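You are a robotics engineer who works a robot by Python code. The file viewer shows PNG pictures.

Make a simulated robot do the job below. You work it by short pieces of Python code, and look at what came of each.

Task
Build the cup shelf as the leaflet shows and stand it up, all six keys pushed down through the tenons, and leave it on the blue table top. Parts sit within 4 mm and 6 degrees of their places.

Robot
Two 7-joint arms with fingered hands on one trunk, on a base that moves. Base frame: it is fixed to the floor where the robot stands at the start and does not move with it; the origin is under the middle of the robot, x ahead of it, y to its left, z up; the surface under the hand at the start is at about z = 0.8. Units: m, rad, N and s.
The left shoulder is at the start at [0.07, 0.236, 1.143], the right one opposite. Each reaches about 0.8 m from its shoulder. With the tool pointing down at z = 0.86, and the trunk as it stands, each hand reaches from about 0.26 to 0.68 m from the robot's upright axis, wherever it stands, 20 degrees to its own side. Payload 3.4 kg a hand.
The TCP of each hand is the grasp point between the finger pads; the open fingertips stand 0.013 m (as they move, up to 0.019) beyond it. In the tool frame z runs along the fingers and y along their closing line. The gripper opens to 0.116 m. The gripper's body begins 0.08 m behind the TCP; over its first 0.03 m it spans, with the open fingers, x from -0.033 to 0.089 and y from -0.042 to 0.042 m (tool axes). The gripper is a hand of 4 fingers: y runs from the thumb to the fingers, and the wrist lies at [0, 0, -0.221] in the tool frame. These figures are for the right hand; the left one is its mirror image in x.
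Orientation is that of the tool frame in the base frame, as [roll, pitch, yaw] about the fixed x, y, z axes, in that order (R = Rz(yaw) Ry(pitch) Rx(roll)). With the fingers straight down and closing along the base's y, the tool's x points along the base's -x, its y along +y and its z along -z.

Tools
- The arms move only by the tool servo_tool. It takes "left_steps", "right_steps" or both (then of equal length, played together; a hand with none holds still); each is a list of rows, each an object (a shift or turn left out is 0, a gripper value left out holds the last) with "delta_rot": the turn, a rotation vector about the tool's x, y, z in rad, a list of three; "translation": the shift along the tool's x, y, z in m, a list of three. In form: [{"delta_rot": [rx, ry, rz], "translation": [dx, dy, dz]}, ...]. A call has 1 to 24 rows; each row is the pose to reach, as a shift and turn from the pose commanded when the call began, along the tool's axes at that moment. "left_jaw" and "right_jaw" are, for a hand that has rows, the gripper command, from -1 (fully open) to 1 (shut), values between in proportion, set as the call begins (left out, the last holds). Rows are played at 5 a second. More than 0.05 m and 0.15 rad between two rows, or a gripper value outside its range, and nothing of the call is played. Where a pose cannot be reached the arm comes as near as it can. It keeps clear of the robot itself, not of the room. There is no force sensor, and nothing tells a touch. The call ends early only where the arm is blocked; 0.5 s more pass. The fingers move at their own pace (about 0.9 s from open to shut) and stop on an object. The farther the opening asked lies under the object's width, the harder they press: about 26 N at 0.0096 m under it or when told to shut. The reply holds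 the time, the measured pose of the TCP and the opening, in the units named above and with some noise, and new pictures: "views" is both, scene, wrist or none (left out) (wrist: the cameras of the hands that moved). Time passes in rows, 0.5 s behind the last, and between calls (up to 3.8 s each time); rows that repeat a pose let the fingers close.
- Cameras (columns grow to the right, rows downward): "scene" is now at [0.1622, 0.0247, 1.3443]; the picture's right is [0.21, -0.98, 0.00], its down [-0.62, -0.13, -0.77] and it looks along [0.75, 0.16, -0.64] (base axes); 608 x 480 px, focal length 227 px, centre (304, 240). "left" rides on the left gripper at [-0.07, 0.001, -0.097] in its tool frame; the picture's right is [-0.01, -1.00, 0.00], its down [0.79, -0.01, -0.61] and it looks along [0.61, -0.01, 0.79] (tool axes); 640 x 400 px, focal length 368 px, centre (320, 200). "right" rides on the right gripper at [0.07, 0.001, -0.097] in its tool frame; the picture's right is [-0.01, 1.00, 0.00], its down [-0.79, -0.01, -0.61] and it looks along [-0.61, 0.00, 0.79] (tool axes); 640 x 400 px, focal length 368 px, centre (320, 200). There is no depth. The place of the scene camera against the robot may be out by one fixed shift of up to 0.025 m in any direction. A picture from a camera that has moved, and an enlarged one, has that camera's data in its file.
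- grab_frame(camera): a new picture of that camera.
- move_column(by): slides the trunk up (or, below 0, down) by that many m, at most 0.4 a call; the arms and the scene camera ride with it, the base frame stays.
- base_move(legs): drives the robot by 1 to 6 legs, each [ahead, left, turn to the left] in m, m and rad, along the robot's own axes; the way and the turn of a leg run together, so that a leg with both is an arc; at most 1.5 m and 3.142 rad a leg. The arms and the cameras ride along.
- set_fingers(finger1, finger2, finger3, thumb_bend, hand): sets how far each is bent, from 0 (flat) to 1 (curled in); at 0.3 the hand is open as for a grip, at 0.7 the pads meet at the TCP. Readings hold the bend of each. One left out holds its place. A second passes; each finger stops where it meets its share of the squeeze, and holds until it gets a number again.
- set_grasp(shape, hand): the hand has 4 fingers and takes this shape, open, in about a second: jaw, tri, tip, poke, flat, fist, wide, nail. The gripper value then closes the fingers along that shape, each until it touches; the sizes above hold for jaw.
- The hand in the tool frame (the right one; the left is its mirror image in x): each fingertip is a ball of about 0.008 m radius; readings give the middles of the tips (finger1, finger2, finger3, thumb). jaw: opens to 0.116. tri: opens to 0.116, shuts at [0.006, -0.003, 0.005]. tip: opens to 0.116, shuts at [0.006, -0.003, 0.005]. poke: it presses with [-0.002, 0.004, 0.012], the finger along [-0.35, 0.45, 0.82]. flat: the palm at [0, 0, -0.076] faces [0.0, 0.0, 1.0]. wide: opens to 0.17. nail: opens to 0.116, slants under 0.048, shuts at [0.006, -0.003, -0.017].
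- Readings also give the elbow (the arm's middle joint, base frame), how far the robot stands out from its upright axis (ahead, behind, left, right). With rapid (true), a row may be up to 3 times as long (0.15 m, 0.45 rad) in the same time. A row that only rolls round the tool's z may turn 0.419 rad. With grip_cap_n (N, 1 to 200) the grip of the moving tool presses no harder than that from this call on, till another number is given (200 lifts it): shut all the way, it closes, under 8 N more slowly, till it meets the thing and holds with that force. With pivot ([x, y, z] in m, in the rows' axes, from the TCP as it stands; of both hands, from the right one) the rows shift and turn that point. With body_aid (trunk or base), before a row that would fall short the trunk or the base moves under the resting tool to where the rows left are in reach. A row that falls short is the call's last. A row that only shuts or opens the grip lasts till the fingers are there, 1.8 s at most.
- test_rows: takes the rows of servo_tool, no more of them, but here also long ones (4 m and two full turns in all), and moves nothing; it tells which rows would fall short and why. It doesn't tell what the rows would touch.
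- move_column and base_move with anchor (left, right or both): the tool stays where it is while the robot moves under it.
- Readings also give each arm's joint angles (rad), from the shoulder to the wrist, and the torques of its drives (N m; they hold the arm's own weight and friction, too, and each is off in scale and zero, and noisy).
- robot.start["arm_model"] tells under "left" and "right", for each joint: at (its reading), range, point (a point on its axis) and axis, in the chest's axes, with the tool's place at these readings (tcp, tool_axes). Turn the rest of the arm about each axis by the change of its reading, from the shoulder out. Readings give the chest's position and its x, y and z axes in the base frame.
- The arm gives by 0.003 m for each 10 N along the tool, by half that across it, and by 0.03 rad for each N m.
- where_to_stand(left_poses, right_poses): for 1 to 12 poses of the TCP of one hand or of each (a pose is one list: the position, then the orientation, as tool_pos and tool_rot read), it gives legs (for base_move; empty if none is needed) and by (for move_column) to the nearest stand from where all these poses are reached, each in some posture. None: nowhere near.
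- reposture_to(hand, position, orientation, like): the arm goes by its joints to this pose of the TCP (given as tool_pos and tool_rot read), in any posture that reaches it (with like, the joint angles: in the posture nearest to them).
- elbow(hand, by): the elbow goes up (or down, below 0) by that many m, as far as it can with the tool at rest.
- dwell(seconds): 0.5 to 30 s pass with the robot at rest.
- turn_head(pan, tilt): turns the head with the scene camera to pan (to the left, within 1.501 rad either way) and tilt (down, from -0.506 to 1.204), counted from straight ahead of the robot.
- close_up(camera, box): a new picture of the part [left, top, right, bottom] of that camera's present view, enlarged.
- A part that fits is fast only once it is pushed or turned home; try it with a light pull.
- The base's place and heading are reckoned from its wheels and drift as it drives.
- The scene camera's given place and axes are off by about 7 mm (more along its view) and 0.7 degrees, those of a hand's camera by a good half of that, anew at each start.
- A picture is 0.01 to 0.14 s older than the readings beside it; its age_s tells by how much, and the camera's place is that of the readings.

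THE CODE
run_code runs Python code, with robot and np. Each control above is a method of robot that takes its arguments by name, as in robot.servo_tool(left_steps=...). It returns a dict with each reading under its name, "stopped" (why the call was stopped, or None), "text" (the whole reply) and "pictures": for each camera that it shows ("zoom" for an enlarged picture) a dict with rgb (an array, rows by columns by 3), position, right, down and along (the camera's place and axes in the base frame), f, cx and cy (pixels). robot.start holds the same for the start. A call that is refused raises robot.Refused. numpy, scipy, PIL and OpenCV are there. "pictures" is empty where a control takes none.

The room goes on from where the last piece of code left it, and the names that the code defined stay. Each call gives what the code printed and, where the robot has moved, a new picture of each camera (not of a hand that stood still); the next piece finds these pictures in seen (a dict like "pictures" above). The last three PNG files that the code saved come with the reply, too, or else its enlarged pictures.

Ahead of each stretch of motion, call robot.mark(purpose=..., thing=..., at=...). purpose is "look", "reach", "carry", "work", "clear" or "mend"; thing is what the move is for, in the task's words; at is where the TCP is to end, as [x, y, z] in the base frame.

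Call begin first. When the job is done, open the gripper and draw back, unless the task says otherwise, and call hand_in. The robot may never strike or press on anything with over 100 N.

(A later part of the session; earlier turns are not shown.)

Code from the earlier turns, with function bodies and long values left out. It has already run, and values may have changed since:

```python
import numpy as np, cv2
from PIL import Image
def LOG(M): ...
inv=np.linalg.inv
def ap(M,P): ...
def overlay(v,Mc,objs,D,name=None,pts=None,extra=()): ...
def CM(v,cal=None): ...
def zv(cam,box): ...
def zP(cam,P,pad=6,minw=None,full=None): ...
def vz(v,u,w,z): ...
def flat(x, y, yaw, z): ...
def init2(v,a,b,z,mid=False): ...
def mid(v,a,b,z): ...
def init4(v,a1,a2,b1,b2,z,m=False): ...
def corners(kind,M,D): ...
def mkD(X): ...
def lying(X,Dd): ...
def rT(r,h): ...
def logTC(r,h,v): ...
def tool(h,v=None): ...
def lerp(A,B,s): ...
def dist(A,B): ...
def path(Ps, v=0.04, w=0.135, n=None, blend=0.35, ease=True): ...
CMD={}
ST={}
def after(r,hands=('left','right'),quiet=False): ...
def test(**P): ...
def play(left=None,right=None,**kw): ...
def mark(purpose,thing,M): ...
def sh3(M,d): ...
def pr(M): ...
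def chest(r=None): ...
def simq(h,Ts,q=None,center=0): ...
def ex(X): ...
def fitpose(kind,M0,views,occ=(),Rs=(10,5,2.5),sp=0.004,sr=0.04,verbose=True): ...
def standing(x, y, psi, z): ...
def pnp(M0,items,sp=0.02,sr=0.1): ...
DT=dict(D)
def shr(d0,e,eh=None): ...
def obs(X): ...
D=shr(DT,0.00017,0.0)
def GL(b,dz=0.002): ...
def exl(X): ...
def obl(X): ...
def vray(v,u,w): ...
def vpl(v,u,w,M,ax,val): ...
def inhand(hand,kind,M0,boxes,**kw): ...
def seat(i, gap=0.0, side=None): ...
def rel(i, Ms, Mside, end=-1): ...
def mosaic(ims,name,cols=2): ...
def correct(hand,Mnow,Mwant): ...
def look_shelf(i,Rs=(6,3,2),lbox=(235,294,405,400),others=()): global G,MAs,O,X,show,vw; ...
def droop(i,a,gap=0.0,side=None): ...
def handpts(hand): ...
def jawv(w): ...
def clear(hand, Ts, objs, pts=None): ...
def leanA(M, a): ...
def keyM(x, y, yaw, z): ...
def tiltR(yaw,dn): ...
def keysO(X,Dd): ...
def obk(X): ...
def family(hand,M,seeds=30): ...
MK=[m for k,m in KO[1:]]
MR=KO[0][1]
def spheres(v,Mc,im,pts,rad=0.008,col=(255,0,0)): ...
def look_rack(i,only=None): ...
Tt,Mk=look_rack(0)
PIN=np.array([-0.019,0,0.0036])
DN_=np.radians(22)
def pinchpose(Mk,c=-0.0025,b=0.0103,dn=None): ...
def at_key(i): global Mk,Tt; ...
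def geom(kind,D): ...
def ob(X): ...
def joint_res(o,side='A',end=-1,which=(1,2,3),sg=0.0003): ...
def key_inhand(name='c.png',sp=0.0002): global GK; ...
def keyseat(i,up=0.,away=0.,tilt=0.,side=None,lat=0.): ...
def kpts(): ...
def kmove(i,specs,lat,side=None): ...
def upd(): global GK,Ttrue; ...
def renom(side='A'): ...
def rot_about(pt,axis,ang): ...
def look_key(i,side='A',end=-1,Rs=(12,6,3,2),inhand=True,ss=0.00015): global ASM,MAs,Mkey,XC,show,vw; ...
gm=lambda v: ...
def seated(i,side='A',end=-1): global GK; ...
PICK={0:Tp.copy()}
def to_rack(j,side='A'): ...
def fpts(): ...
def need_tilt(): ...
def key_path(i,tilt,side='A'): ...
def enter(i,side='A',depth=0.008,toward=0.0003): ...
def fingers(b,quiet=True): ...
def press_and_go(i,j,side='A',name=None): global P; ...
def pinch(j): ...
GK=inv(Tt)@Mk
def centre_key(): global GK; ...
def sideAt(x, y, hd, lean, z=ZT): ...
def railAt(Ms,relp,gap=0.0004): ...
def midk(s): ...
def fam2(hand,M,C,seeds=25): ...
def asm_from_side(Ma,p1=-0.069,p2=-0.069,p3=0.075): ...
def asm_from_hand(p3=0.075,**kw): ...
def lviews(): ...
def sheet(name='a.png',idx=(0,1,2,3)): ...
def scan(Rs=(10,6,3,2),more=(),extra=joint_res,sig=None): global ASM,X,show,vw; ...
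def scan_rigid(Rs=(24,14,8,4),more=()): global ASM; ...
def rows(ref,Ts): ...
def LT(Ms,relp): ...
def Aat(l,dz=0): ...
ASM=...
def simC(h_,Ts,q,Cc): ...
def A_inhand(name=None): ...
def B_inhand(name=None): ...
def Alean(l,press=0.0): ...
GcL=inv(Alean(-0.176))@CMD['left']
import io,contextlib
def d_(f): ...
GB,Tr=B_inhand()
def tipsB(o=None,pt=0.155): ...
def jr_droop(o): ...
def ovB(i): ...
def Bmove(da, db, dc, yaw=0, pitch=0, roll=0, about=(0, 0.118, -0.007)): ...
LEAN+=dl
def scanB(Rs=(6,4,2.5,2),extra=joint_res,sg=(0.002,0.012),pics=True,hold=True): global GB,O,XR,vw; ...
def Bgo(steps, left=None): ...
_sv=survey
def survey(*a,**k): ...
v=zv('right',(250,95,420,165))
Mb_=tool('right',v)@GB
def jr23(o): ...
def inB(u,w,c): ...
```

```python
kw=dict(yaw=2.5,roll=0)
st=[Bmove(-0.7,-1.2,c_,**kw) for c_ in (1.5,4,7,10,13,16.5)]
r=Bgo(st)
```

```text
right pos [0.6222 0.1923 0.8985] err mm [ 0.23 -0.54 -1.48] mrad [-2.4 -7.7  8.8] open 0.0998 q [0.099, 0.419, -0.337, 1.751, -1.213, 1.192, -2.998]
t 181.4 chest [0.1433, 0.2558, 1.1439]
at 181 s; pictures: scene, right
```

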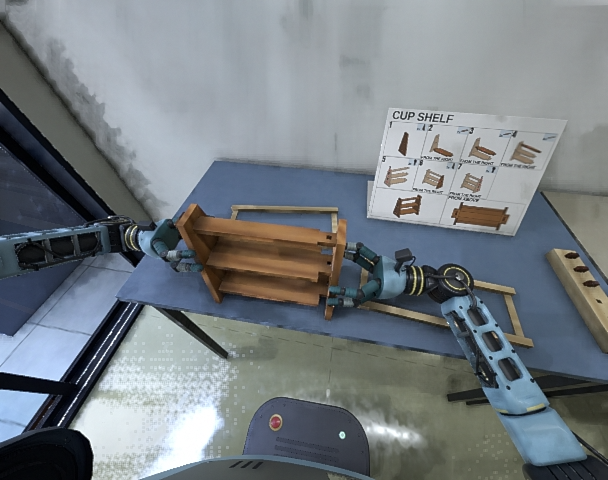

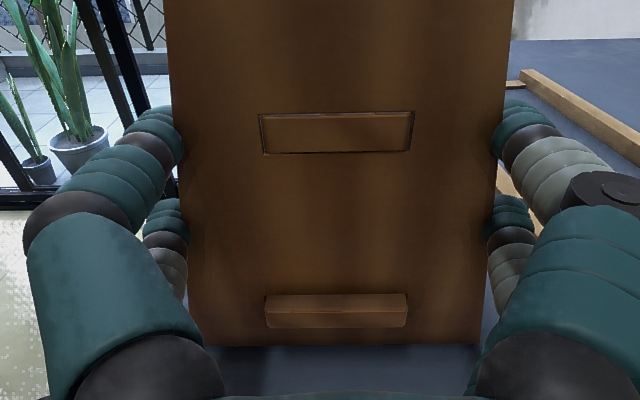

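```python
scanB(extra=jr23,hold=False)
```

```text
scene only
[[-0.2   0.35 22.62 -6.75 12.03  0.36]
 [ 0.68 -1.45 15.16 -3.82  8.44  0.73]
 [ 2.16 -2.56  8.18 -2.27  7.98  1.75]]
A base [0.621  0.4589 0.7994] up [-0.0044  0.0803  0.9968] n [-0.0114  0.9967 -0.0804]
B base [0.6231 0.1991 0.8019] up [-0.003  -0.0035  1.    ] n [ 0.0168 -0.9999 -0.0035]
tips in B: across, up, depth(mm) | yaw, pitch, roll (mrad)
[[-0.2   0.35 22.62 -6.75 12.03  0.36]
 [ 0.68 -1.45 15.16 -3.82  8.44  0.73]
 [ 2.16 -2.56  8.18 -2.27  7.98  1.75]]
XR [ 0.08  0.11 -0.23  3.24 -2.1  -4.18]
at 181 s; pictures: a.png
```

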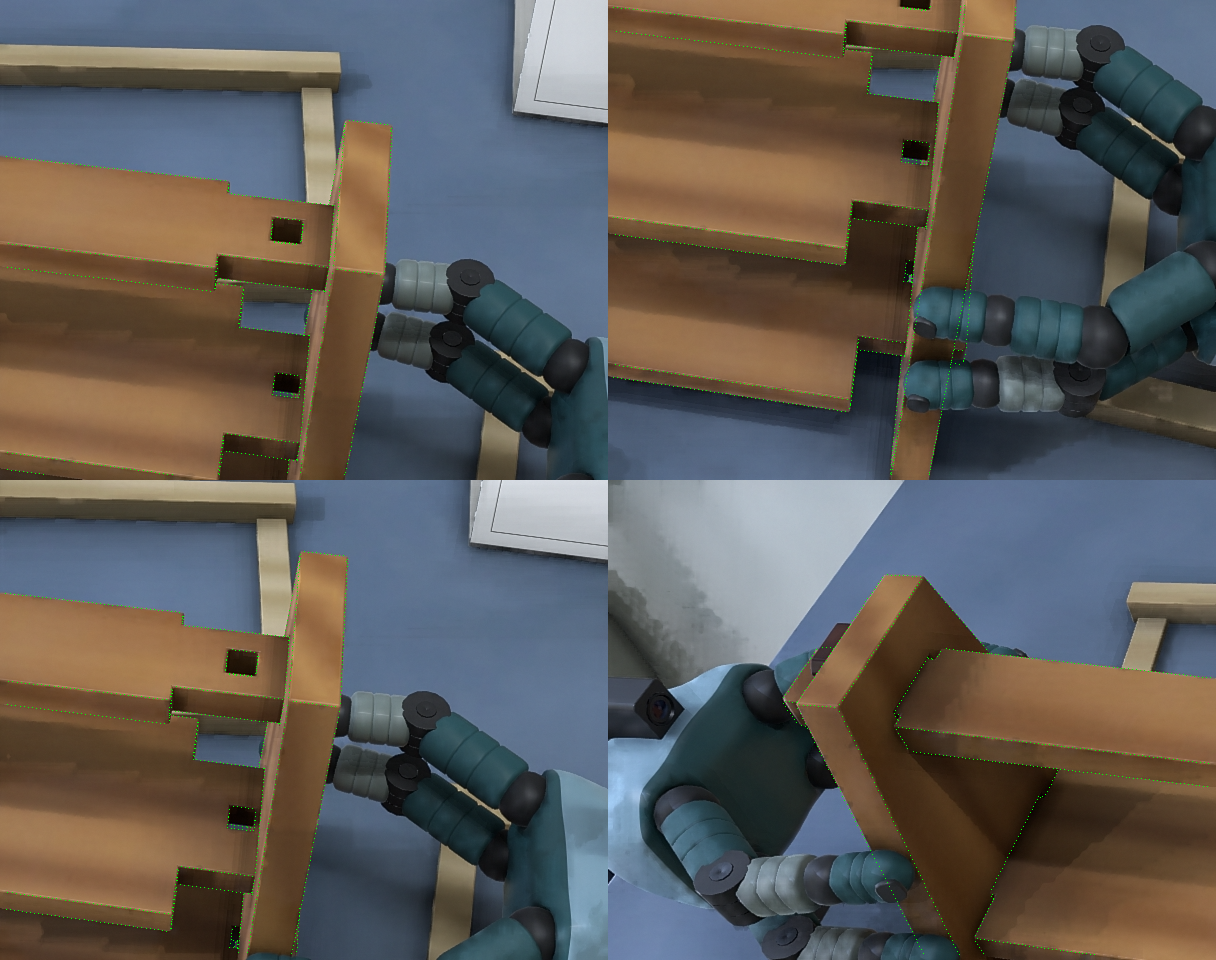

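```python
N=7
ss=[0.5-0.5*np.cos(np.pi*(k+1)/N) for k in range(N)]
PL=[Alean(LEAN*(1-s)+0.002*s,0.0018-0.0006*s)@GcL for s in ss]
B0=ASM['B'][1]
Bend=sideAt(0.6236,0.4589-0.244-0.0015,-np.pi/2+0.011,0,0.7996)
print(np.round(LOG(inv(B0)@Bend)*1e3,1))
st=[lerp(B0,Bend,s) for s in ss]
PRt=[correct('right',B0,b_) for b_ in st]
print(test(left=PL,right=PRt)['text'][:22])
mark('work','second side onto the tenons',PRt[-1])
r=Bgo(st,left=PL)
LEAN=0.002
Anew=sideAt(0.621,0.4589,np.pi/2+0.0114,0,0.7988)
ASM.update(asm_from_side(Anew,0,0,0))
```

```text
[  0.7  -2.4 -14.2  -3.5  -5.8  -3.1]
every row is in reach
left fingertips at the last pose, as now bent (base frame): [[0.405, 0.605, 0.925], [0.412, 0.609, 0.963], [0.497, 0.636, 0.964], [0.504, 0.638, 0.926]]
right fingertips at the last pose, as now bent (base frame): [[0.583, 0.408, 0.916], [0.591, 0.409, 0.878], [0.472, 0.372, 0.879], [0.48, 0.374, 0.917]]
every row is in reach

left pos [0.6216 0.4623 0.9477] err mm [1.51 0.37 5.53] mrad [1.7 3.4 5.1] open 0.0857 q [1.456, 1.299, -2.063, 1.489, 0.124, 1.426, -0.614]
right pos [0.6231 0.2069 0.8981] err mm [ 0.47 -0.57  0.35] mrad [ -4.5 -11.    7.3] open 0.0998 q [0.105, 0.4, -0.361, 1.752, -1.241, 1.161, -2.99]
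t 183.4 chest [0.1426, 0.256, 1.143]
at 183 s; pictures: scene, right, left
```

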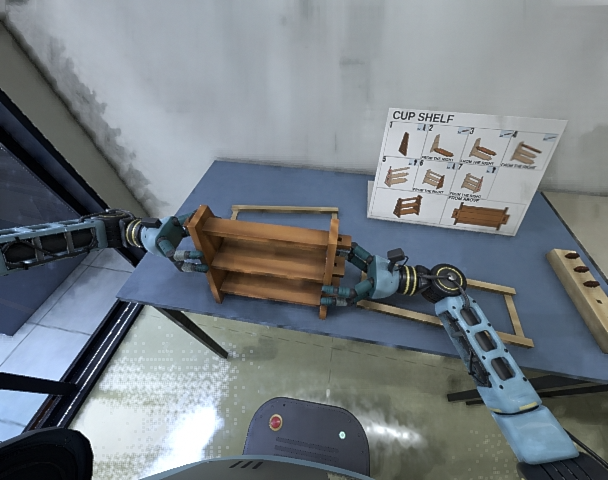

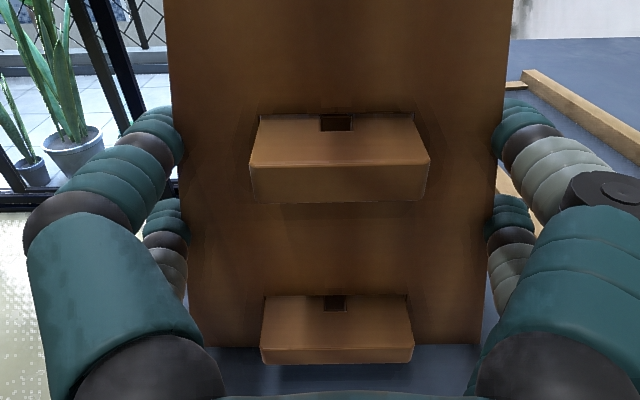

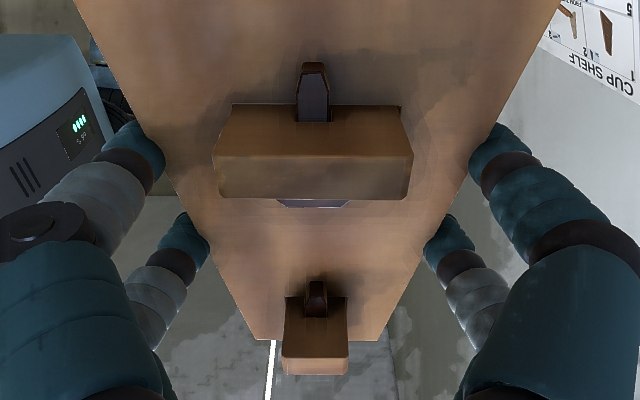

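```python
def jrAB(o):
    r_=list(joint_res(o))
    for i in (1,2,3):
        R_=inv(o['B'][1])@o['S%d'%i][1]
        p=ap(R_,np.array([0,0.122,0]))
        r_+=[p[0]/0.0004,(p[1]-DT['z%d'%i]+0.0002)/0.0004]
    return np.array(r_)
def gaps():
    for i in (1,2,3):
        S=ASM['S%d'%i][1]
        ga=ap(inv(ASM['A'][1])@S,np.array([0,-0.115,0]))[2]; gb=ap(inv(ASM['B'][1])@S,np.array([0,0.115,0]))[2]
        print('shelf',i,'shoulder gap at A %.2f at B %.2f mm'%((-ga-0.007)*1e3,(-gb-0.007)*1e3))
scanB(extra=jrAB,hold=False); gaps()
```

```text
scene only
[[ -0.4   -0.33  38.17   6.88  -7.4    1.7 ]
 [  0.03  -0.63  38.97   9.29  -7.71   5.33]
 [  1.49  -2.29  39.92  14.43 -13.85   5.89]]
A base [0.6208 0.4585 0.7992] up [-0.0042 -0.0078  1.    ] n [-0.0127  0.9999  0.0078]
B base [0.6243 0.2121 0.7986] up [-0.0022  0.0035  1.    ] n [ 0.007  -1.      0.0036]
tips in B: across, up, depth(mm) | yaw, pitch, roll (mrad)
[[ -0.4   -0.33  38.17   6.88  -7.4    1.7 ]
 [  0.03  -0.63  38.97   9.29  -7.71   5.33]
 [  1.49  -2.29  39.92  14.43 -13.85   5.89]]
XR [ 0.08  0.11 -0.23  3.24 -2.1  -4.18]
shelf 1 shoulder gap at A 0.30 at B 1.83 mm
shelf 2 shoulder gap at A 0.16 at B 1.02 mm
shelf 3 shoulder gap at A 0.21 at B 0.08 mm
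at 183 s; pictures: a.png
```

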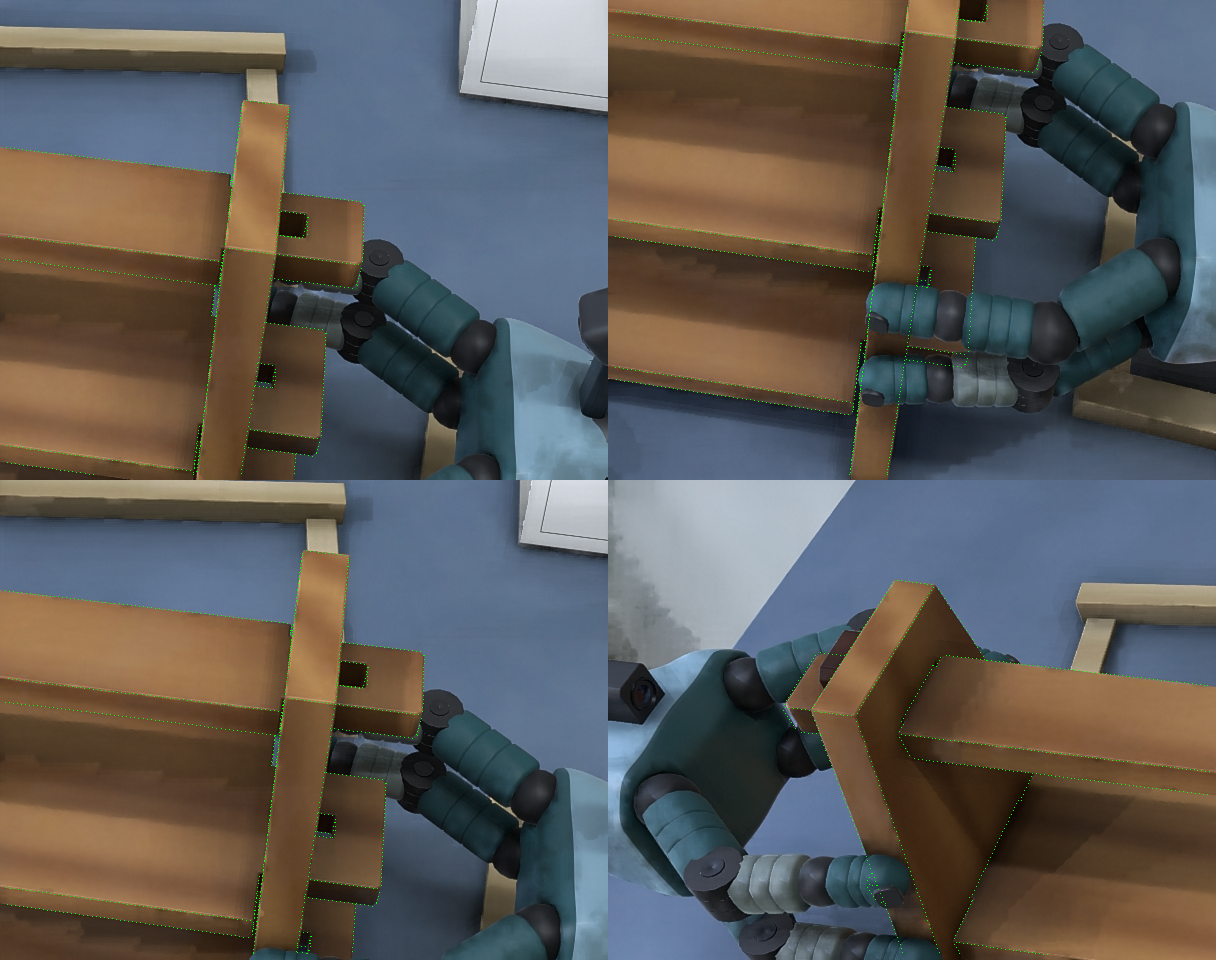

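```python
B0=ASM['B'][1]
Bh=sideAt(0.6243,0.2145+0.003,-np.pi/2+0.010,0.008,0.7990)
print(np.round(Bh,4))
ss=[0.4,0.8,1.0]
PL=[Alean(0.002+0.005*s,0.0012)@GcL for s in ss]
r=Bgo([lerp(B0,Bh,s) for s in ss],left=PL); LEAN=0.007
ASM['B']=('side',sideAt(0.6243,0.2145,-np.pi/2+0.010,0.0,0.7986))
ASM.update(asm_from_side(sideAt(0.6208,0.4587,np.pi/2+0.012,0,0.7988),0,0,0))
```

```text
[[ 1.      0.0001  0.01    0.6243]
 [ 0.01   -0.008  -0.9999  0.2175]
 [ 0.      1.     -0.008   0.7991]
 [ 0.      0.      0.      1.    ]]
left pos [0.6211 0.4637 0.9461] err mm [1.02 1.11 3.92] mrad [6.  2.4 7. ] open 0.0857 q [1.454, 1.3, -2.063, 1.485, 0.126, 1.431, -0.616]
right pos [0.6239 0.2092 0.8981] err mm [ 1.07 -2.54  0.02] mrad [ -8.6 -11.5   6.5] open 0.0998 q [0.11, 0.391, -0.367, 1.744, -1.239, 1.162, -2.993]
t 184.5 chest [0.1431, 0.2556, 1.1429]
at 184 s; pictures: scene, right
```

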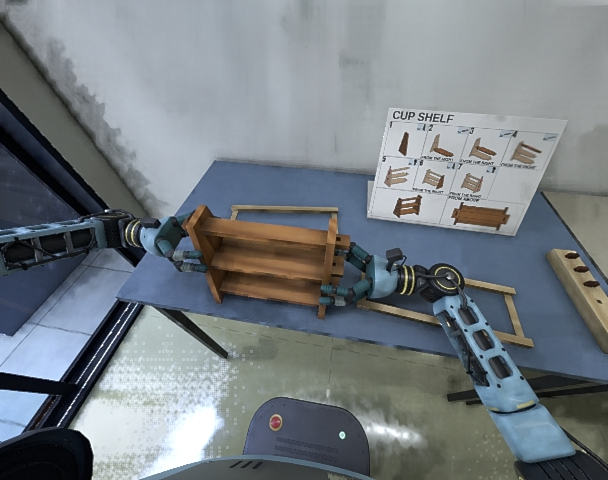

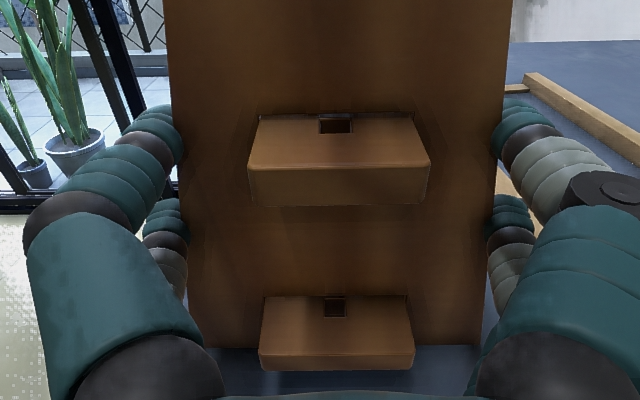

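```python
scanB(extra=jrAB,hold=False); gaps()
v=zv('right',(230,90,450,380)); Image.fromarray(v['rgb']).save('b.png')
v1=zv('right',(300,100,380,150)); v2=zv('right',(295,280,375,330))
mosaic([Image.fromarray(np.clip((x['rgb']/255.)**0.6*255,0,255).astype(np.uint8)) for x in (v1,v2)] if False else [np.clip((x['rgb']/255.)**0.6*255,0,255).astype(np.uint8) for x in (v1,v2)],'c.png')
```

```text
scene only
[[-0.72  0.03 40.42 -2.42  1.14  3.91]
 [-0.18 -0.74 40.31  0.13 -1.06  2.35]
 [ 0.33 -1.03 40.29 -0.31  0.26  4.47]]
A base [0.6209 0.459  0.7986] up [-0.0031  0.0011  1.    ] n [-0.014   0.9999 -0.0011]
B base [0.6242 0.2151 0.7993] up [-0.0022  0.0001  1.    ] n [ 0.0149 -0.9999  0.0002]
tips in B: across, up, depth(mm) | yaw, pitch, roll (mrad)
[[-0.72  0.03 40.42 -2.42  1.14  3.91]
 [-0.18 -0.74 40.31  0.13 -1.06  2.35]
 [ 0.33 -1.03 40.29 -0.31  0.26  4.47]]
XR [ 0.08  0.11 -0.23  3.24 -2.1  -4.18]
shelf 1 shoulder gap at A 0.33 at B -0.42 mm
shelf 2 shoulder gap at A 0.30 at B -0.31 mm
shelf 3 shoulder gap at A 0.36 at B -0.29 mm
at 184 s; pictures: a.png, b.png, c.png
```

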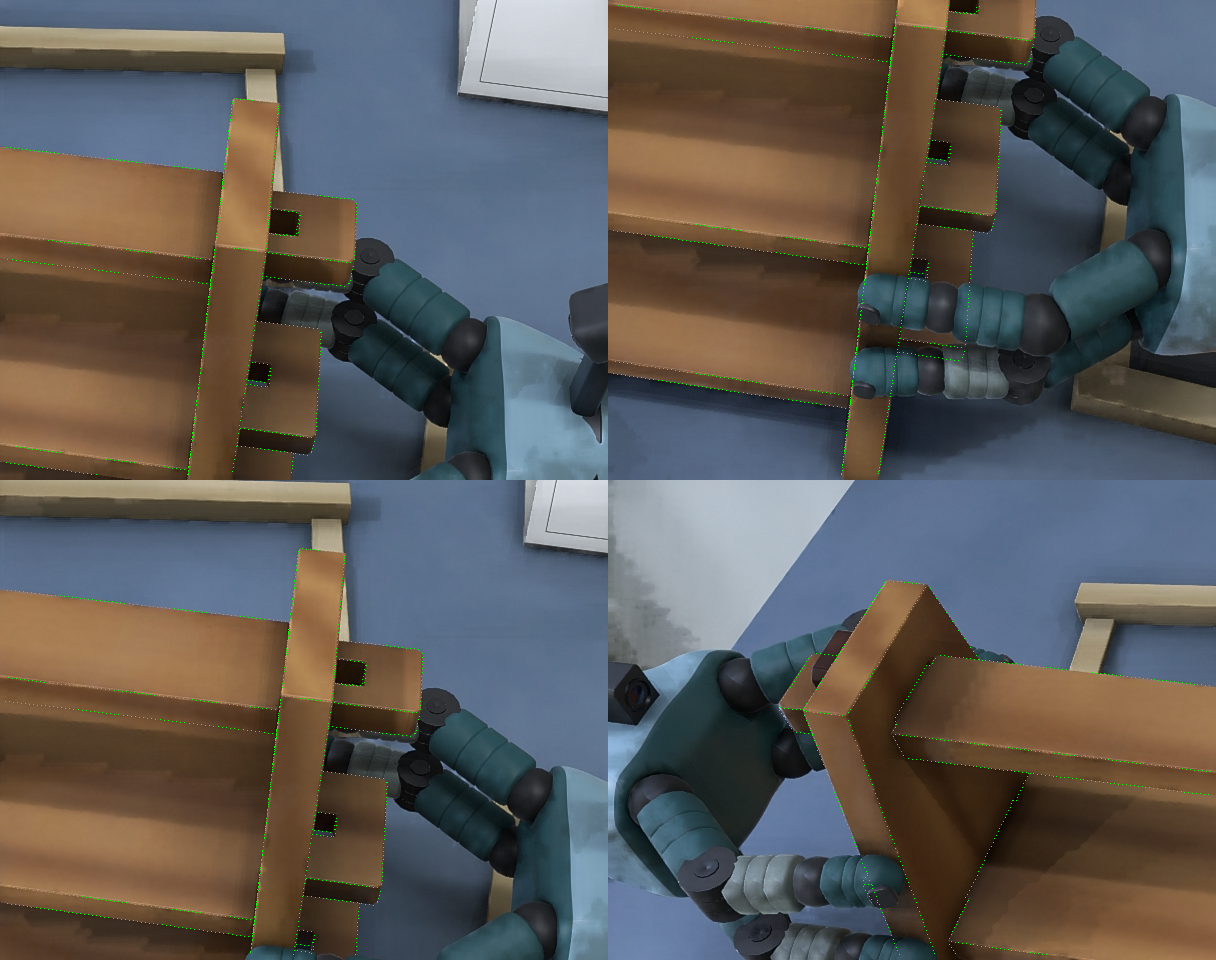

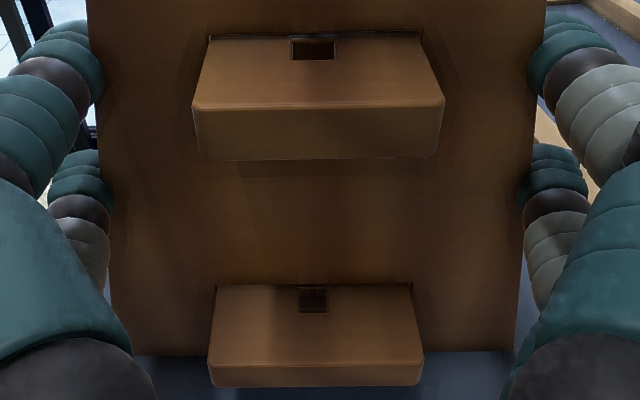

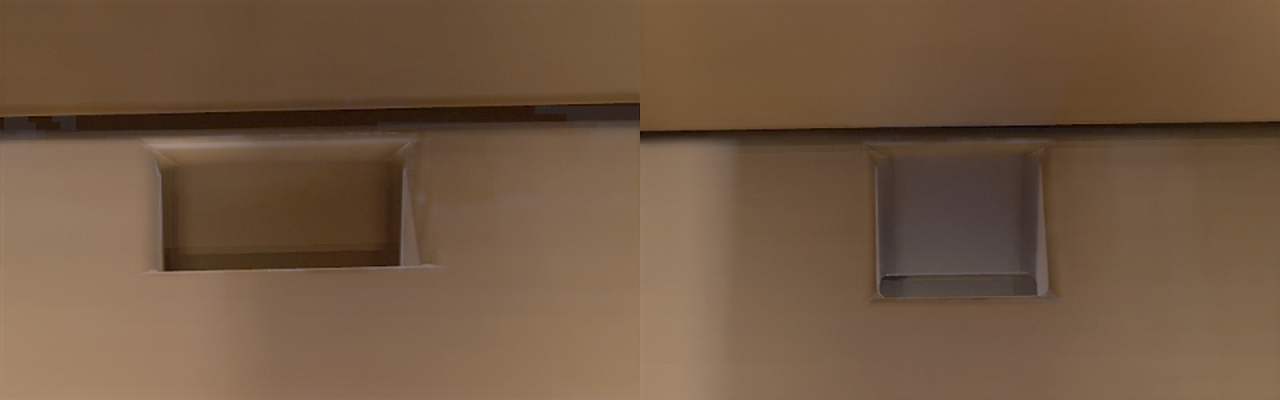

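```python
print(d_(pinchpose)); print('---'); print(d_(press_and_go)); print('---'); print(d_(key_path)); print('---'); print(d_(keyseat)); print('---'); print(d_(at_key)); print('---'); print(d_(pinch)); print('---'); print(d_(look_rack)); print('---'); print(d_(centre_key)); print('---'); print(d_(need_tilt)); print('---'); print(d_(enter)); print('---'); print(d_(fingers)); print('---');print(d_(tiltR))
print(type(PICK), DN_, PIN)
for k in (PICK if isinstance(PICK,dict) else range(len(PICK))): print(k); print(np.round(PICK[k],4))
for m in MK: print(np.round(m[:3,:].ravel(),3))
print(np.round(MR,4))
```

```text
dn DN_ dn =dn Mk H + NULL frame + NULL 0 np sin + NULL|self dn () np cos + NULL|self dn () (0, 1, 0) () 0 b, c () @ H + NULL PIN ('p',) () @ RET

---
Mkey copy + NULL|self () KEYS side str + NULL i () + ASM side 1 Sd, Sd None 3 1 b_, Sd None 3 2 =n_ ap + NULL inv + NULL Mkey () Ttrue @ PIN () 1 =pb CMD 'right' =base pb 0.0245 bool(<) play + NULL sh3 + NULL base, b_ 0.026 pb - * () ('right',) () =r CMD 'right' =base 0.026 =pb fingers + NULL 0.69 () pb 0.02 - =d play + NULL sh3 + NULL base, b_ d * 0.6 * n_ 0.0003 * + () sh3 + NULL base, b_ d * n_ 0.0003 * + () ('right',) () =r j sh3 + NULL PICK j 1 - MK j None 3 3 MK j 1 - None 3 3 - np array + NULL|self (-0.003, 0, 0.02) () + () =Tf sh3 + NULL base, b_ 0.002 * n_ 0.003 * + () =k0 sh3 + NULL base, n_ 0.05 * np array + NULL|self (0, 0, 0.003) () + () =k1 sh3 + NULL Tf (-0.02, 0.02, 0.025) () =k3 lerp + NULL k1, k3 0.5 () =k2 0.63 0.012 j * + -0.17 max + NULL 0.93 k2 (2, 3) () k2 None 3 3 path + NULL CMD 'right' k0, k1 k2, k3 Tf (0.008, 0.025, 0.043, 0.043, 0.018) 0.14 ('v', 'w') () =P print + NULL len + NULL P () () print + NULL clear + NULL 'right' P 'side' MB 'krack' MR MK j, j 2 + m =m 'key' m to L4 =m + fpts +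 NULL () () () test + NULL P ('right',) () =rr rr 'text' startswith + NULL|self 'every' () mark + NULL 'reach' 'key %d' j 1 + % P -1 () play + NULL P ('right',) () =r fingers + NULL 0.575 () =m
---
ASM side 1 =Sd sh3 + NULL keyseat + NULL i 0.029 0.003 tilt, Sd () inv + NULL GK () @ offR () =Tpre sh3 + NULL CMD 'right' (0, 0, 0.043) () =k1 sh3 + NULL Tpre, Sd None 3 2 0.05 * np array + NULL|self (0, 0, 0.004) () + () =k3 lerp + NULL k1, k3 0.5 () =k2 max + NULL 0.63 k2 (0, 3) 0.02 - () -0.16 max + NULL 0.93 k2 (2, 3) () k2 None 3 3 path + NULL CMD 'right' k1, k2 k3, Tpre (0.013, 0.043, 0.043, 0.017) 0.14 0.25 ('v', 'w', 'blend') () RET

---
side MAs side H + NULL np diag + NULL|self (-1.0, 1, -1) () lat DT 'z%d' i % 0.0068 + up + 0.011300000000000001 away + () @ =M M H + NULL (0, -0.024, 0) ('p',) () @ E + NULL 0 0 0 tilt 0 0 () @ H + NULL (0, 0.024, 0) ('p',) () @ RET

---
look_rack + NULL i () =Tt =Mk np array + NULL|self ST 'r' 'right_fingertips' () np array + NULL|self (0, 0, 0.0014) () - =tips print + NULL 'pinch in key frame mm' np round + NULL|self ap + NULL inv + NULL Mk () Tt @ PIN () 1000 * 2 () 'tips' np round + NULL|self ap + NULL inv + NULL Mk () Tt @ tips 1 3 () 1000 * 1 () ravel + NULL|self () 'rot mrad' np round + NULL|self LOG + NULL inv + NULL pinchpose + NULL Mk () () Tt @ () 3 None 1000 * 1 () () grab + NULL 'scene' () =vf zP + NULL 'scene' MK i None 3 3 vf ('full',) () =z overlay + NULL z CM + NULL z () 'krack' MR MK i None m =m 'key' m to L2 =m + D () =im spheres + NULL z CM + NULL z () im ap + NULL Tt tips () () mosaic + NULL im 'a.png' 1 () =m
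---
correct + NULL 'right' Tt pinchpose + NULL Mk () () Tp, Tp copy + NULL|self () PICK j play + NULL (0.35, 0.7, 0.92, 1) s =s lerp + NULL CMD 'right' Tp, s () to L2 =s ('right',) () =r fingers + NULL 0.72 () =s
---
grab + NULL 'right' () =v np concatenate + NULL|self range + NULL i min + NULL i 2 + 6 () () j =j corners + NULL 'key' MK j D () to L2 =j () P_, P_ P_ None None 2 0.828 > =P_ v zP + NULL 'right' P_ 10 v ('pad', 'full') () =vv 'krack' MR range + NULL i 6 () j =j 'key' MK j to L6 =j + =objs objs vv <code object ob at 0x556f6a5f4250, file "code74", line 17> =ob solve + NULL np zeros + NULL|self 6 () np zeros + NULL|self 3 () ('c', 'k') 0 np r_ 0.003 3 * 0.005 3 * 0 np array + NULL|self (0.0004, 0.0004, 0.02) () ('c', 'k') ob (14, 8, 4, 2) False ('Rs', 'verbose') () =X, sd print + NULL 'cam' np round + NULL|self X 'c' 1000 * 2 () np round + NULL|self sd 'c' 1000 * 2 () 'key' X 'k' 1000 * () ob X () 1 =o overlay + NULL vv 1 o 1 1 o 1 2 D () =im overlay + NULL vv 0 o 0 1 o 0 2 D () =im0 mosaic + NULL im0, im 'b.png' () o 0 1 inv + NULL CM + NULL v () () @ tool + NULL 'right' v () @ =Tt Tt, o 0 2 1 1 RET
 =j =j enumerate + NULL objs () n k M =n =k, M k, n 1 bool(==) M E + NULL np r_ X 'k' 0 0 X 'k' 1 0 X 'k' 2 0 () @ M to L2 =o =k =n =M D vv w w, w CM + NULL w () E + NULL X 'c' () @ o to L8 =w RET
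 =M =k =n =w
---
ap + NULL inv + NULL GK () np array + NULL|self ST 'r' 'right_fingertips' () 1 3 () mean + NULL|self 0 () =p GK H + NULL p 0 0 0 ('p',) () @ =GK
---
np array + NULL|self ST 'r' 'right_fingertips' () 1 3 (0, 0, 0.0014) - =tips ap + NULL inv + NULL GK () tips () mean + NULL|self 0 () =p float + NULL 0.0066 p 2 + 0.024 p 1 + / () RET

---
ASM side 1 =Sd keyseat + NULL i, Sd ('side',) () =Ks ap + NULL inv + NULL Ks () Mkey @ (0, -0.024, 0) () =t CMD 'right' =base np array + NULL|self hole 0 t 0 - 0 toward, t 2 - () d, t 1 hole 1 - depth + =tot int + NULL np ceil + NULL|self tot 0.0028 / () () =n range + NULL 1 n 1 + () k =k sh3 + NULL base, Ks None 3 None 3 d np array + NULL|self 0 tot k * n / 0 () + @ () to L2 =P =k play + NULL P ('right',) () RET
 =k
---
robot set_fingers + NULL|self 'right' b, b ('hand', 'finger2', 'finger3') () =r after + NULL r ('right',) quiet ('quiet',) () print + NULL r 'right_fingertips' 1 3 () r RET

---
frame + NULL np cos + NULL|self yaw () np cos + NULL|self dn () * np sin + NULL|self yaw () np cos + NULL|self dn () * np sin + NULL|self dn () (0, 0, 1) () RET

<class 'dict'> 0.3839724354387525 [-0.019   0.      0.0036]
0
[[ 0.3792 -0.0043  0.9253  0.6   ]
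 [ 0.0107 -0.9999 -0.009  -0.3937]
 [ 0.9252  0.0133 -0.3792  0.8602]
 [ 0.      0.      0.      1.    ]]
1
[[ 0.3807 -0.0095  0.9247  0.6412]
 [ 0.0026 -0.9999 -0.0113 -0.393 ]
 [ 0.9247  0.0067 -0.3806  0.858 ]
 [ 0.      0.      0.      1.    ]]
2
[[ 0.3801 -0.0081  0.9249  0.6811]
 [ 0.006  -0.9999 -0.0112 -0.393 ]
 [ 0.9249  0.0098 -0.38    0.8584]
 [ 0.      0.      0.      1.    ]]
[-0.001  0.     1.     0.603  1.     0.     0.001 -0.395  0.     1.     0.     0.83 ]
[-0.001  0.     1.     0.643  1.     0.     0.001 -0.395  0.     1.     0.     0.83 ]
[-0.001  0.     1.     0.683  1.     0.     0.001 -0.395  0.     1.     0.     0.83 ]
[-0.001  0.     1.     0.723  1.     0.     0.001 -0.395  0.     1.     0.     0.83 ]
[-0.001  0.     1.     0.763  1.     0.     0.001 -0.395  0.     1.     0.     0.83 ]
[-0.001  0.     1.     0.803  1.     0.     0.001 -0.395  0.     1.     0.     0.83 ]
[[ 0.0012  1.      0.      0.7032]
 [-1.      0.0012 -0.     -0.395 ]
 [-0.      0.      1.      0.8148]
 [ 0.      0.      0.      1.    ]]
at 184 s; pictures: none, as the robot has not moved
```

```python
def hoverK(j,ref=None):
    ref=max(PICK) if ref is None else ref
    return sh3(PICK[ref],MK[j][:3,3]-MK[ref][:3,3]+np.array([-0.003,0,0.02]))
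Tf=hoverK(3)
k1=sh3(CMD['right'],(0,-0.06,0.006))
k3=sh3(Tf,(-0.02,0.02,0.025))
k2=lerp(k1,k3,0.5); k2[:3,3]=(0.66,-0.14,0.93)
P=path([CMD['right'],k1,k2,k3,Tf],v=(0.025,0.045,0.045,0.018),w=0.14)
print(len(P)); print(np.round(simq('right',P),2)[::2])
print(test(right=P)['text'][:22])
print(clear('right',P,[ASM['B'],ASM['S2'],('krack',MR)]+[('key',m) for m in MK[3:5]]))
# the way back, for reach only
Sd=ASM['B'][1]
back=[Tf]+[keyseat(i,0.029,0.003,0.145,Sd)@inv(GK) for i in (1,2,3)]+[hoverK(5)]
print(test(right=[k1,k2]+[Tf,k2,back[1],keyseat(1,0.0,0.003,0.145,Sd)@inv(GK),back[2],back[3],k2,hoverK(5)])['text'][:300])
print(np.round(back[1],3))
```

```text
19
[[ 0.1   0.4  -0.35  1.74 -1.22  1.17 -2.99  0.    0.01]
 [ 0.04  0.47 -0.23  1.77 -1.15  1.25 -2.99  0.    0.01]
 [-0.14  0.6  -0.    1.87 -1.09  1.18 -2.94  0.    0.06]
 [-0.33  0.66  0.25  1.93 -1.05  1.11 -2.89  0.    0.11]
 [-0.46  0.69  0.48  1.92 -1.05  1.04 -2.82  0.    0.18]
 [-0.54  0.7   0.63  1.89 -1.11  0.95 -2.73  0.    0.27]
 [-0.59  0.72  0.71  1.84 -1.22  0.8  -2.61  0.    0.39]
 [-0.63  0.8   0.72  1.76 -1.38  0.6  -2.42  0.    0.53]
 [-0.59  0.89  0.65  1.63 -1.48  0.48 -2.29  0.    0.57]
 [-0.47  0.9   0.56  1.51 -1.41  0.49 -2.41  0.    0.59]]
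every row is in reach
right fingertips at the last pose, as now bent (base frame): [[0.835, -0.205, 0.898], [0.824, -0.219, 0.863], [0.788, -0.099, 0.861], [0.803, -0.102, 0.896]]
every row is in reach

[[  3  19  44  74 107 141 175 210 245 279 314 349 384 421 459 495 512 521 524]
 [ 37  37  42  60  87 118 152 186 221 255 289 324 358 395 434 470 486 495 499]
 [444 421 393 355 314 276 240 206 176 150 126  96  71  49  46  47  48  37  33]
 [466 443 416 380 343 310 275 241 211 175 139 108  73  40  34  47  56  61  64]
 [474 452 426 392 357 324 289 258 224 188 156 122  87  65  63  72  76  75  76]]
every row is in reach
right fingertips at the last pose, as now bent (base frame): [[0.911, -0.181, 0.898], [0.9, -0.194, 0.863], [0.864, -0.075, 0.861], [0.879, -0.078, 0.897]]
every row is in reach
right fingertips at the last pose, as now bent (base frame): [[0.911, -0.181, 0.898], [0.9, -0.194, 0.863], [0.864, -0.075, 0.861], [0.879, -0.078, 0.897]]
[[-0.008  0.999  0.036  0.623]
 [ 0.12  -0.035  0.992  0.186]
 [ 0.993  0.012 -0.119  0.913]
 [ 0.     0.     0.     1.   ]]
at 184 s; pictures: scene
```

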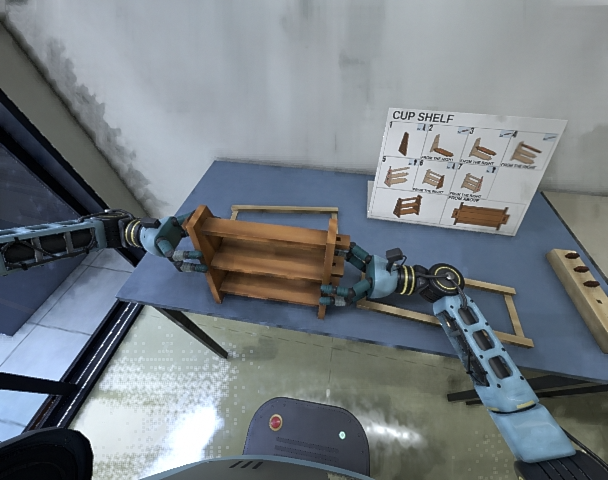

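```python
mark('clear','second side',k1)
r=robot.set_fingers(hand='right',finger1=0.15,thumb_bend=0.15,finger2=0.2,finger3=0.2); after(r,('right',))
print(r['right_fingertips'])
tp=np.array(r['right_fingertips'])
assert np.abs(tp[:,1]).min()>0.07
mark('reach','key 4',Tf)
r=play(right=P)
r=fingers(0.575)
```

```text
right pos [0.6229 0.2128 0.8978] err mm [ 0.05  1.02 -0.38] mrad [-3.4 -4.9  3.4] open 0.1447 q [0.11, 0.386, -0.368, 1.744, -1.239, 1.157, -2.988]
t 186.2 chest [0.1428, 0.2564, 1.1429]
[[0.0184, 0.0799, -0.002], [-0.0192, 0.0758, 0.0004], [-0.0191, -0.0755, 0.0011], [0.0185, -0.08, -0.0026]]
right pos [ 0.7232 -0.3944  0.8796] err mm [ 5.01 -1.39  1.22] mrad [-4.7 -6.3  7.4] open 0.1446 q [-0.415, 0.866, 0.572, 1.492, -1.431, 0.536, -2.442]
t 191.4 chest [0.1414, 0.2551, 1.1424]
[[-0.0199, 0.0427, 0.0102], [-0.0193, -0.0418, 0.0091]]
at 193 s; pictures: scene, right
```

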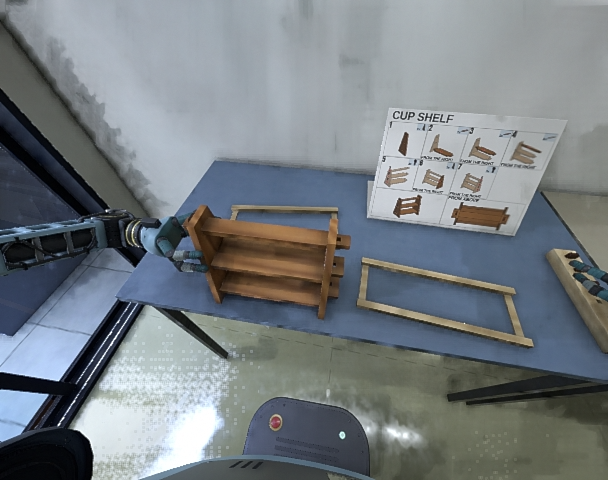

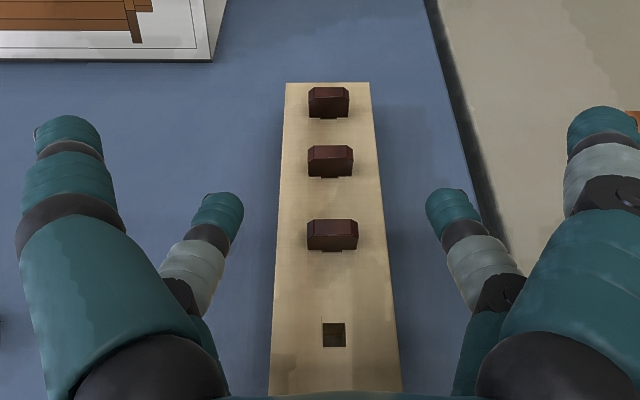

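```python
print(r['text'])
g=robot.grab_frame(camera='right'); print(g['text'][:1500])
Image.fromarray(g['pictures']['right']['rgb']).save('c.png')
```

```text
time: 192.8
left_tool_pos: [0.4532, 0.6268, 0.9466]
left_tool_rot: [-0.125, -1.566, 2.008]
left_opening: 0.0857
left_shape: jaw
left_bend: [0.39, 0.44, 0.45, 0.39]
left_fingertips: [[-0.0193, 0.0525, 0.0057], [0.0191, 0.0451, 0.0047], [0.019, -0.044, 0.0052], [-0.0202, -0.0507, 0.0051]]
left_joint angles: [1.454, 1.299, -2.063, 1.485, 0.126, 1.429, -0.614]
left_joint torques: [5.53, 0.69, 3.74, -0.17, -0.36, 0.33, 0.01]
left_elbow: [0.141, 0.7742, 1.1145]
right_tool_pos: [0.8076, -0.1593, 0.8791]
right_tool_rot: [3.101, -1.189, 0.342]
right_opening: 0.1446
right_shape: fingers
right_bend: [0.15, 0.45, 0.46, 0.07]
right_fingertips: [[0.0184, 0.0799, -0.002], [-0.0199, 0.0427, 0.0102], [-0.0193, -0.0418, 0.0091], [0.0185, -0.08, -0.0026]]
right_joint angles: [-0.415, 0.866, 0.572, 1.492, -1.431, 0.536, -2.442]
right_joint torques: [2.98, 9.58, 5.82, 3.99, 0.12, -0.36, -0.01]
right_elbow: [0.3105, -0.1695, 0.9817]
trunk travel left (down, up): [-0.65, 0.29]
robot x, y, heading: [0.1415, 0.2579, 0.324]
stands out: [0.52, 0.263, 0.554, 0.696]
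chest position: [0.1414, 0.2551, 1.1424]
chest axes: [[0.9475, 0.3196, -0.0015], [-0.3196, 0.9476, 0.0003], [0.0015, 0.0002, 1.0]]
head pan, tilt: [0.152, 0.899]
taken
at 193 s; pictures: c.png
```

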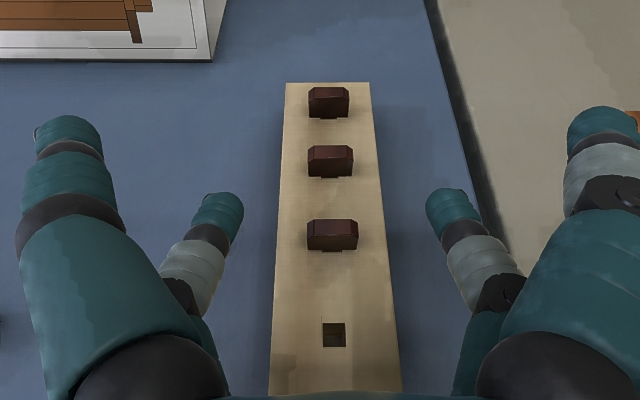

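```python
def at_key2(j):
    global Tt,Mk
    Tt,Mk=look_rack(j)
    tips=np.array(ST['r']['right_fingertips'])-np.array([0,0,0.0014])
    print('pinch in key frame mm',np.round(ap(inv(Mk)@Tt,PIN)*1e3,2),'tips',np.round(ap(inv(Mk)@Tt,tips[1:3])*1e3,1).ravel(),'rot mrad',np.round(LOG(inv(pinchpose(Mk))@Tt)[3:]*1e3,1))
at_key2(3)
```

```text
cam [ 1.24  0.27 -0.08  1.88 -4.66  5.13] [0.32 0.22 0.14 1.17 1.84 0.98] key [ 0.0762 -0.0796 -3.0707]
pinch in key frame mm [-0.01 31.   -3.92] tips [-42.7  28.6   0.5  41.8  28.9  -0.2] rot mrad [-3.8  2.5 -6.8]
at 193 s; pictures: b.png
```

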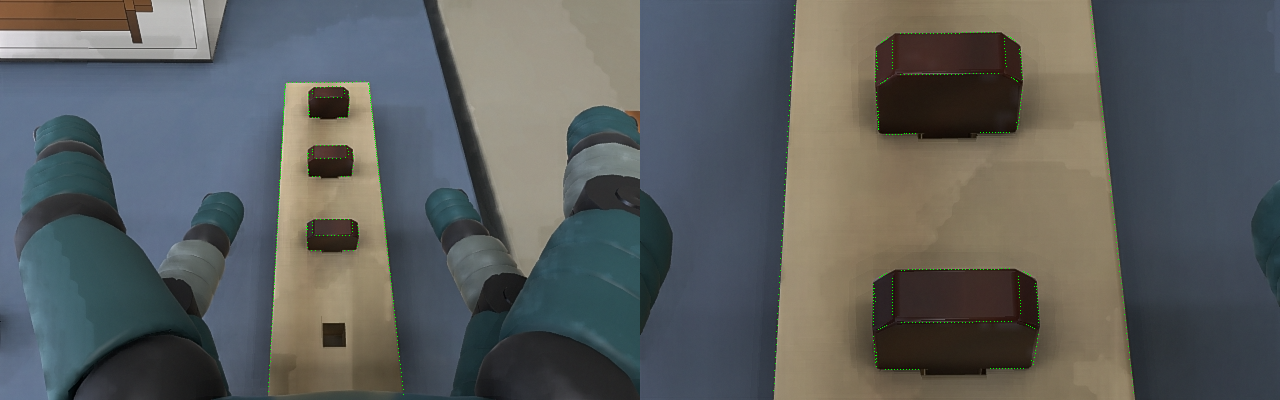

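```python
r=fingers(0.585); print(r['right_bend'])
tp=np.array(r['right_fingertips'])[1:3]
if abs(tp[:,2].mean()-0.005)<0.002 and np.abs(tp[:,1]).min()>0.022:
    mark('reach','key 4',pinchpose(Mk))
    pinch(3); print(ST['r']['right_bend'])
```

```text
[[-0.0186, 0.026, 0.0052], [-0.0189, -0.0248, 0.0049]]
[0.15, 0.58, 0.58, 0.07]
right pos [ 0.7249 -0.3932  0.8601] err mm [ 5.29 -0.1   2.35] mrad [-4.3 -6.9  7. ] open 0.1446 q [-0.365, 0.836, 0.527, 1.445, -1.41, 0.532, -2.505]
t 195.6 chest [0.1414, 0.2551, 1.1424]
[[-0.0187, 0.0181, 0.0058], [-0.0189, -0.016, 0.0063]]
[0.15, 0.63, 0.64, 0.07]
at 197 s; pictures: scene, right, left
```

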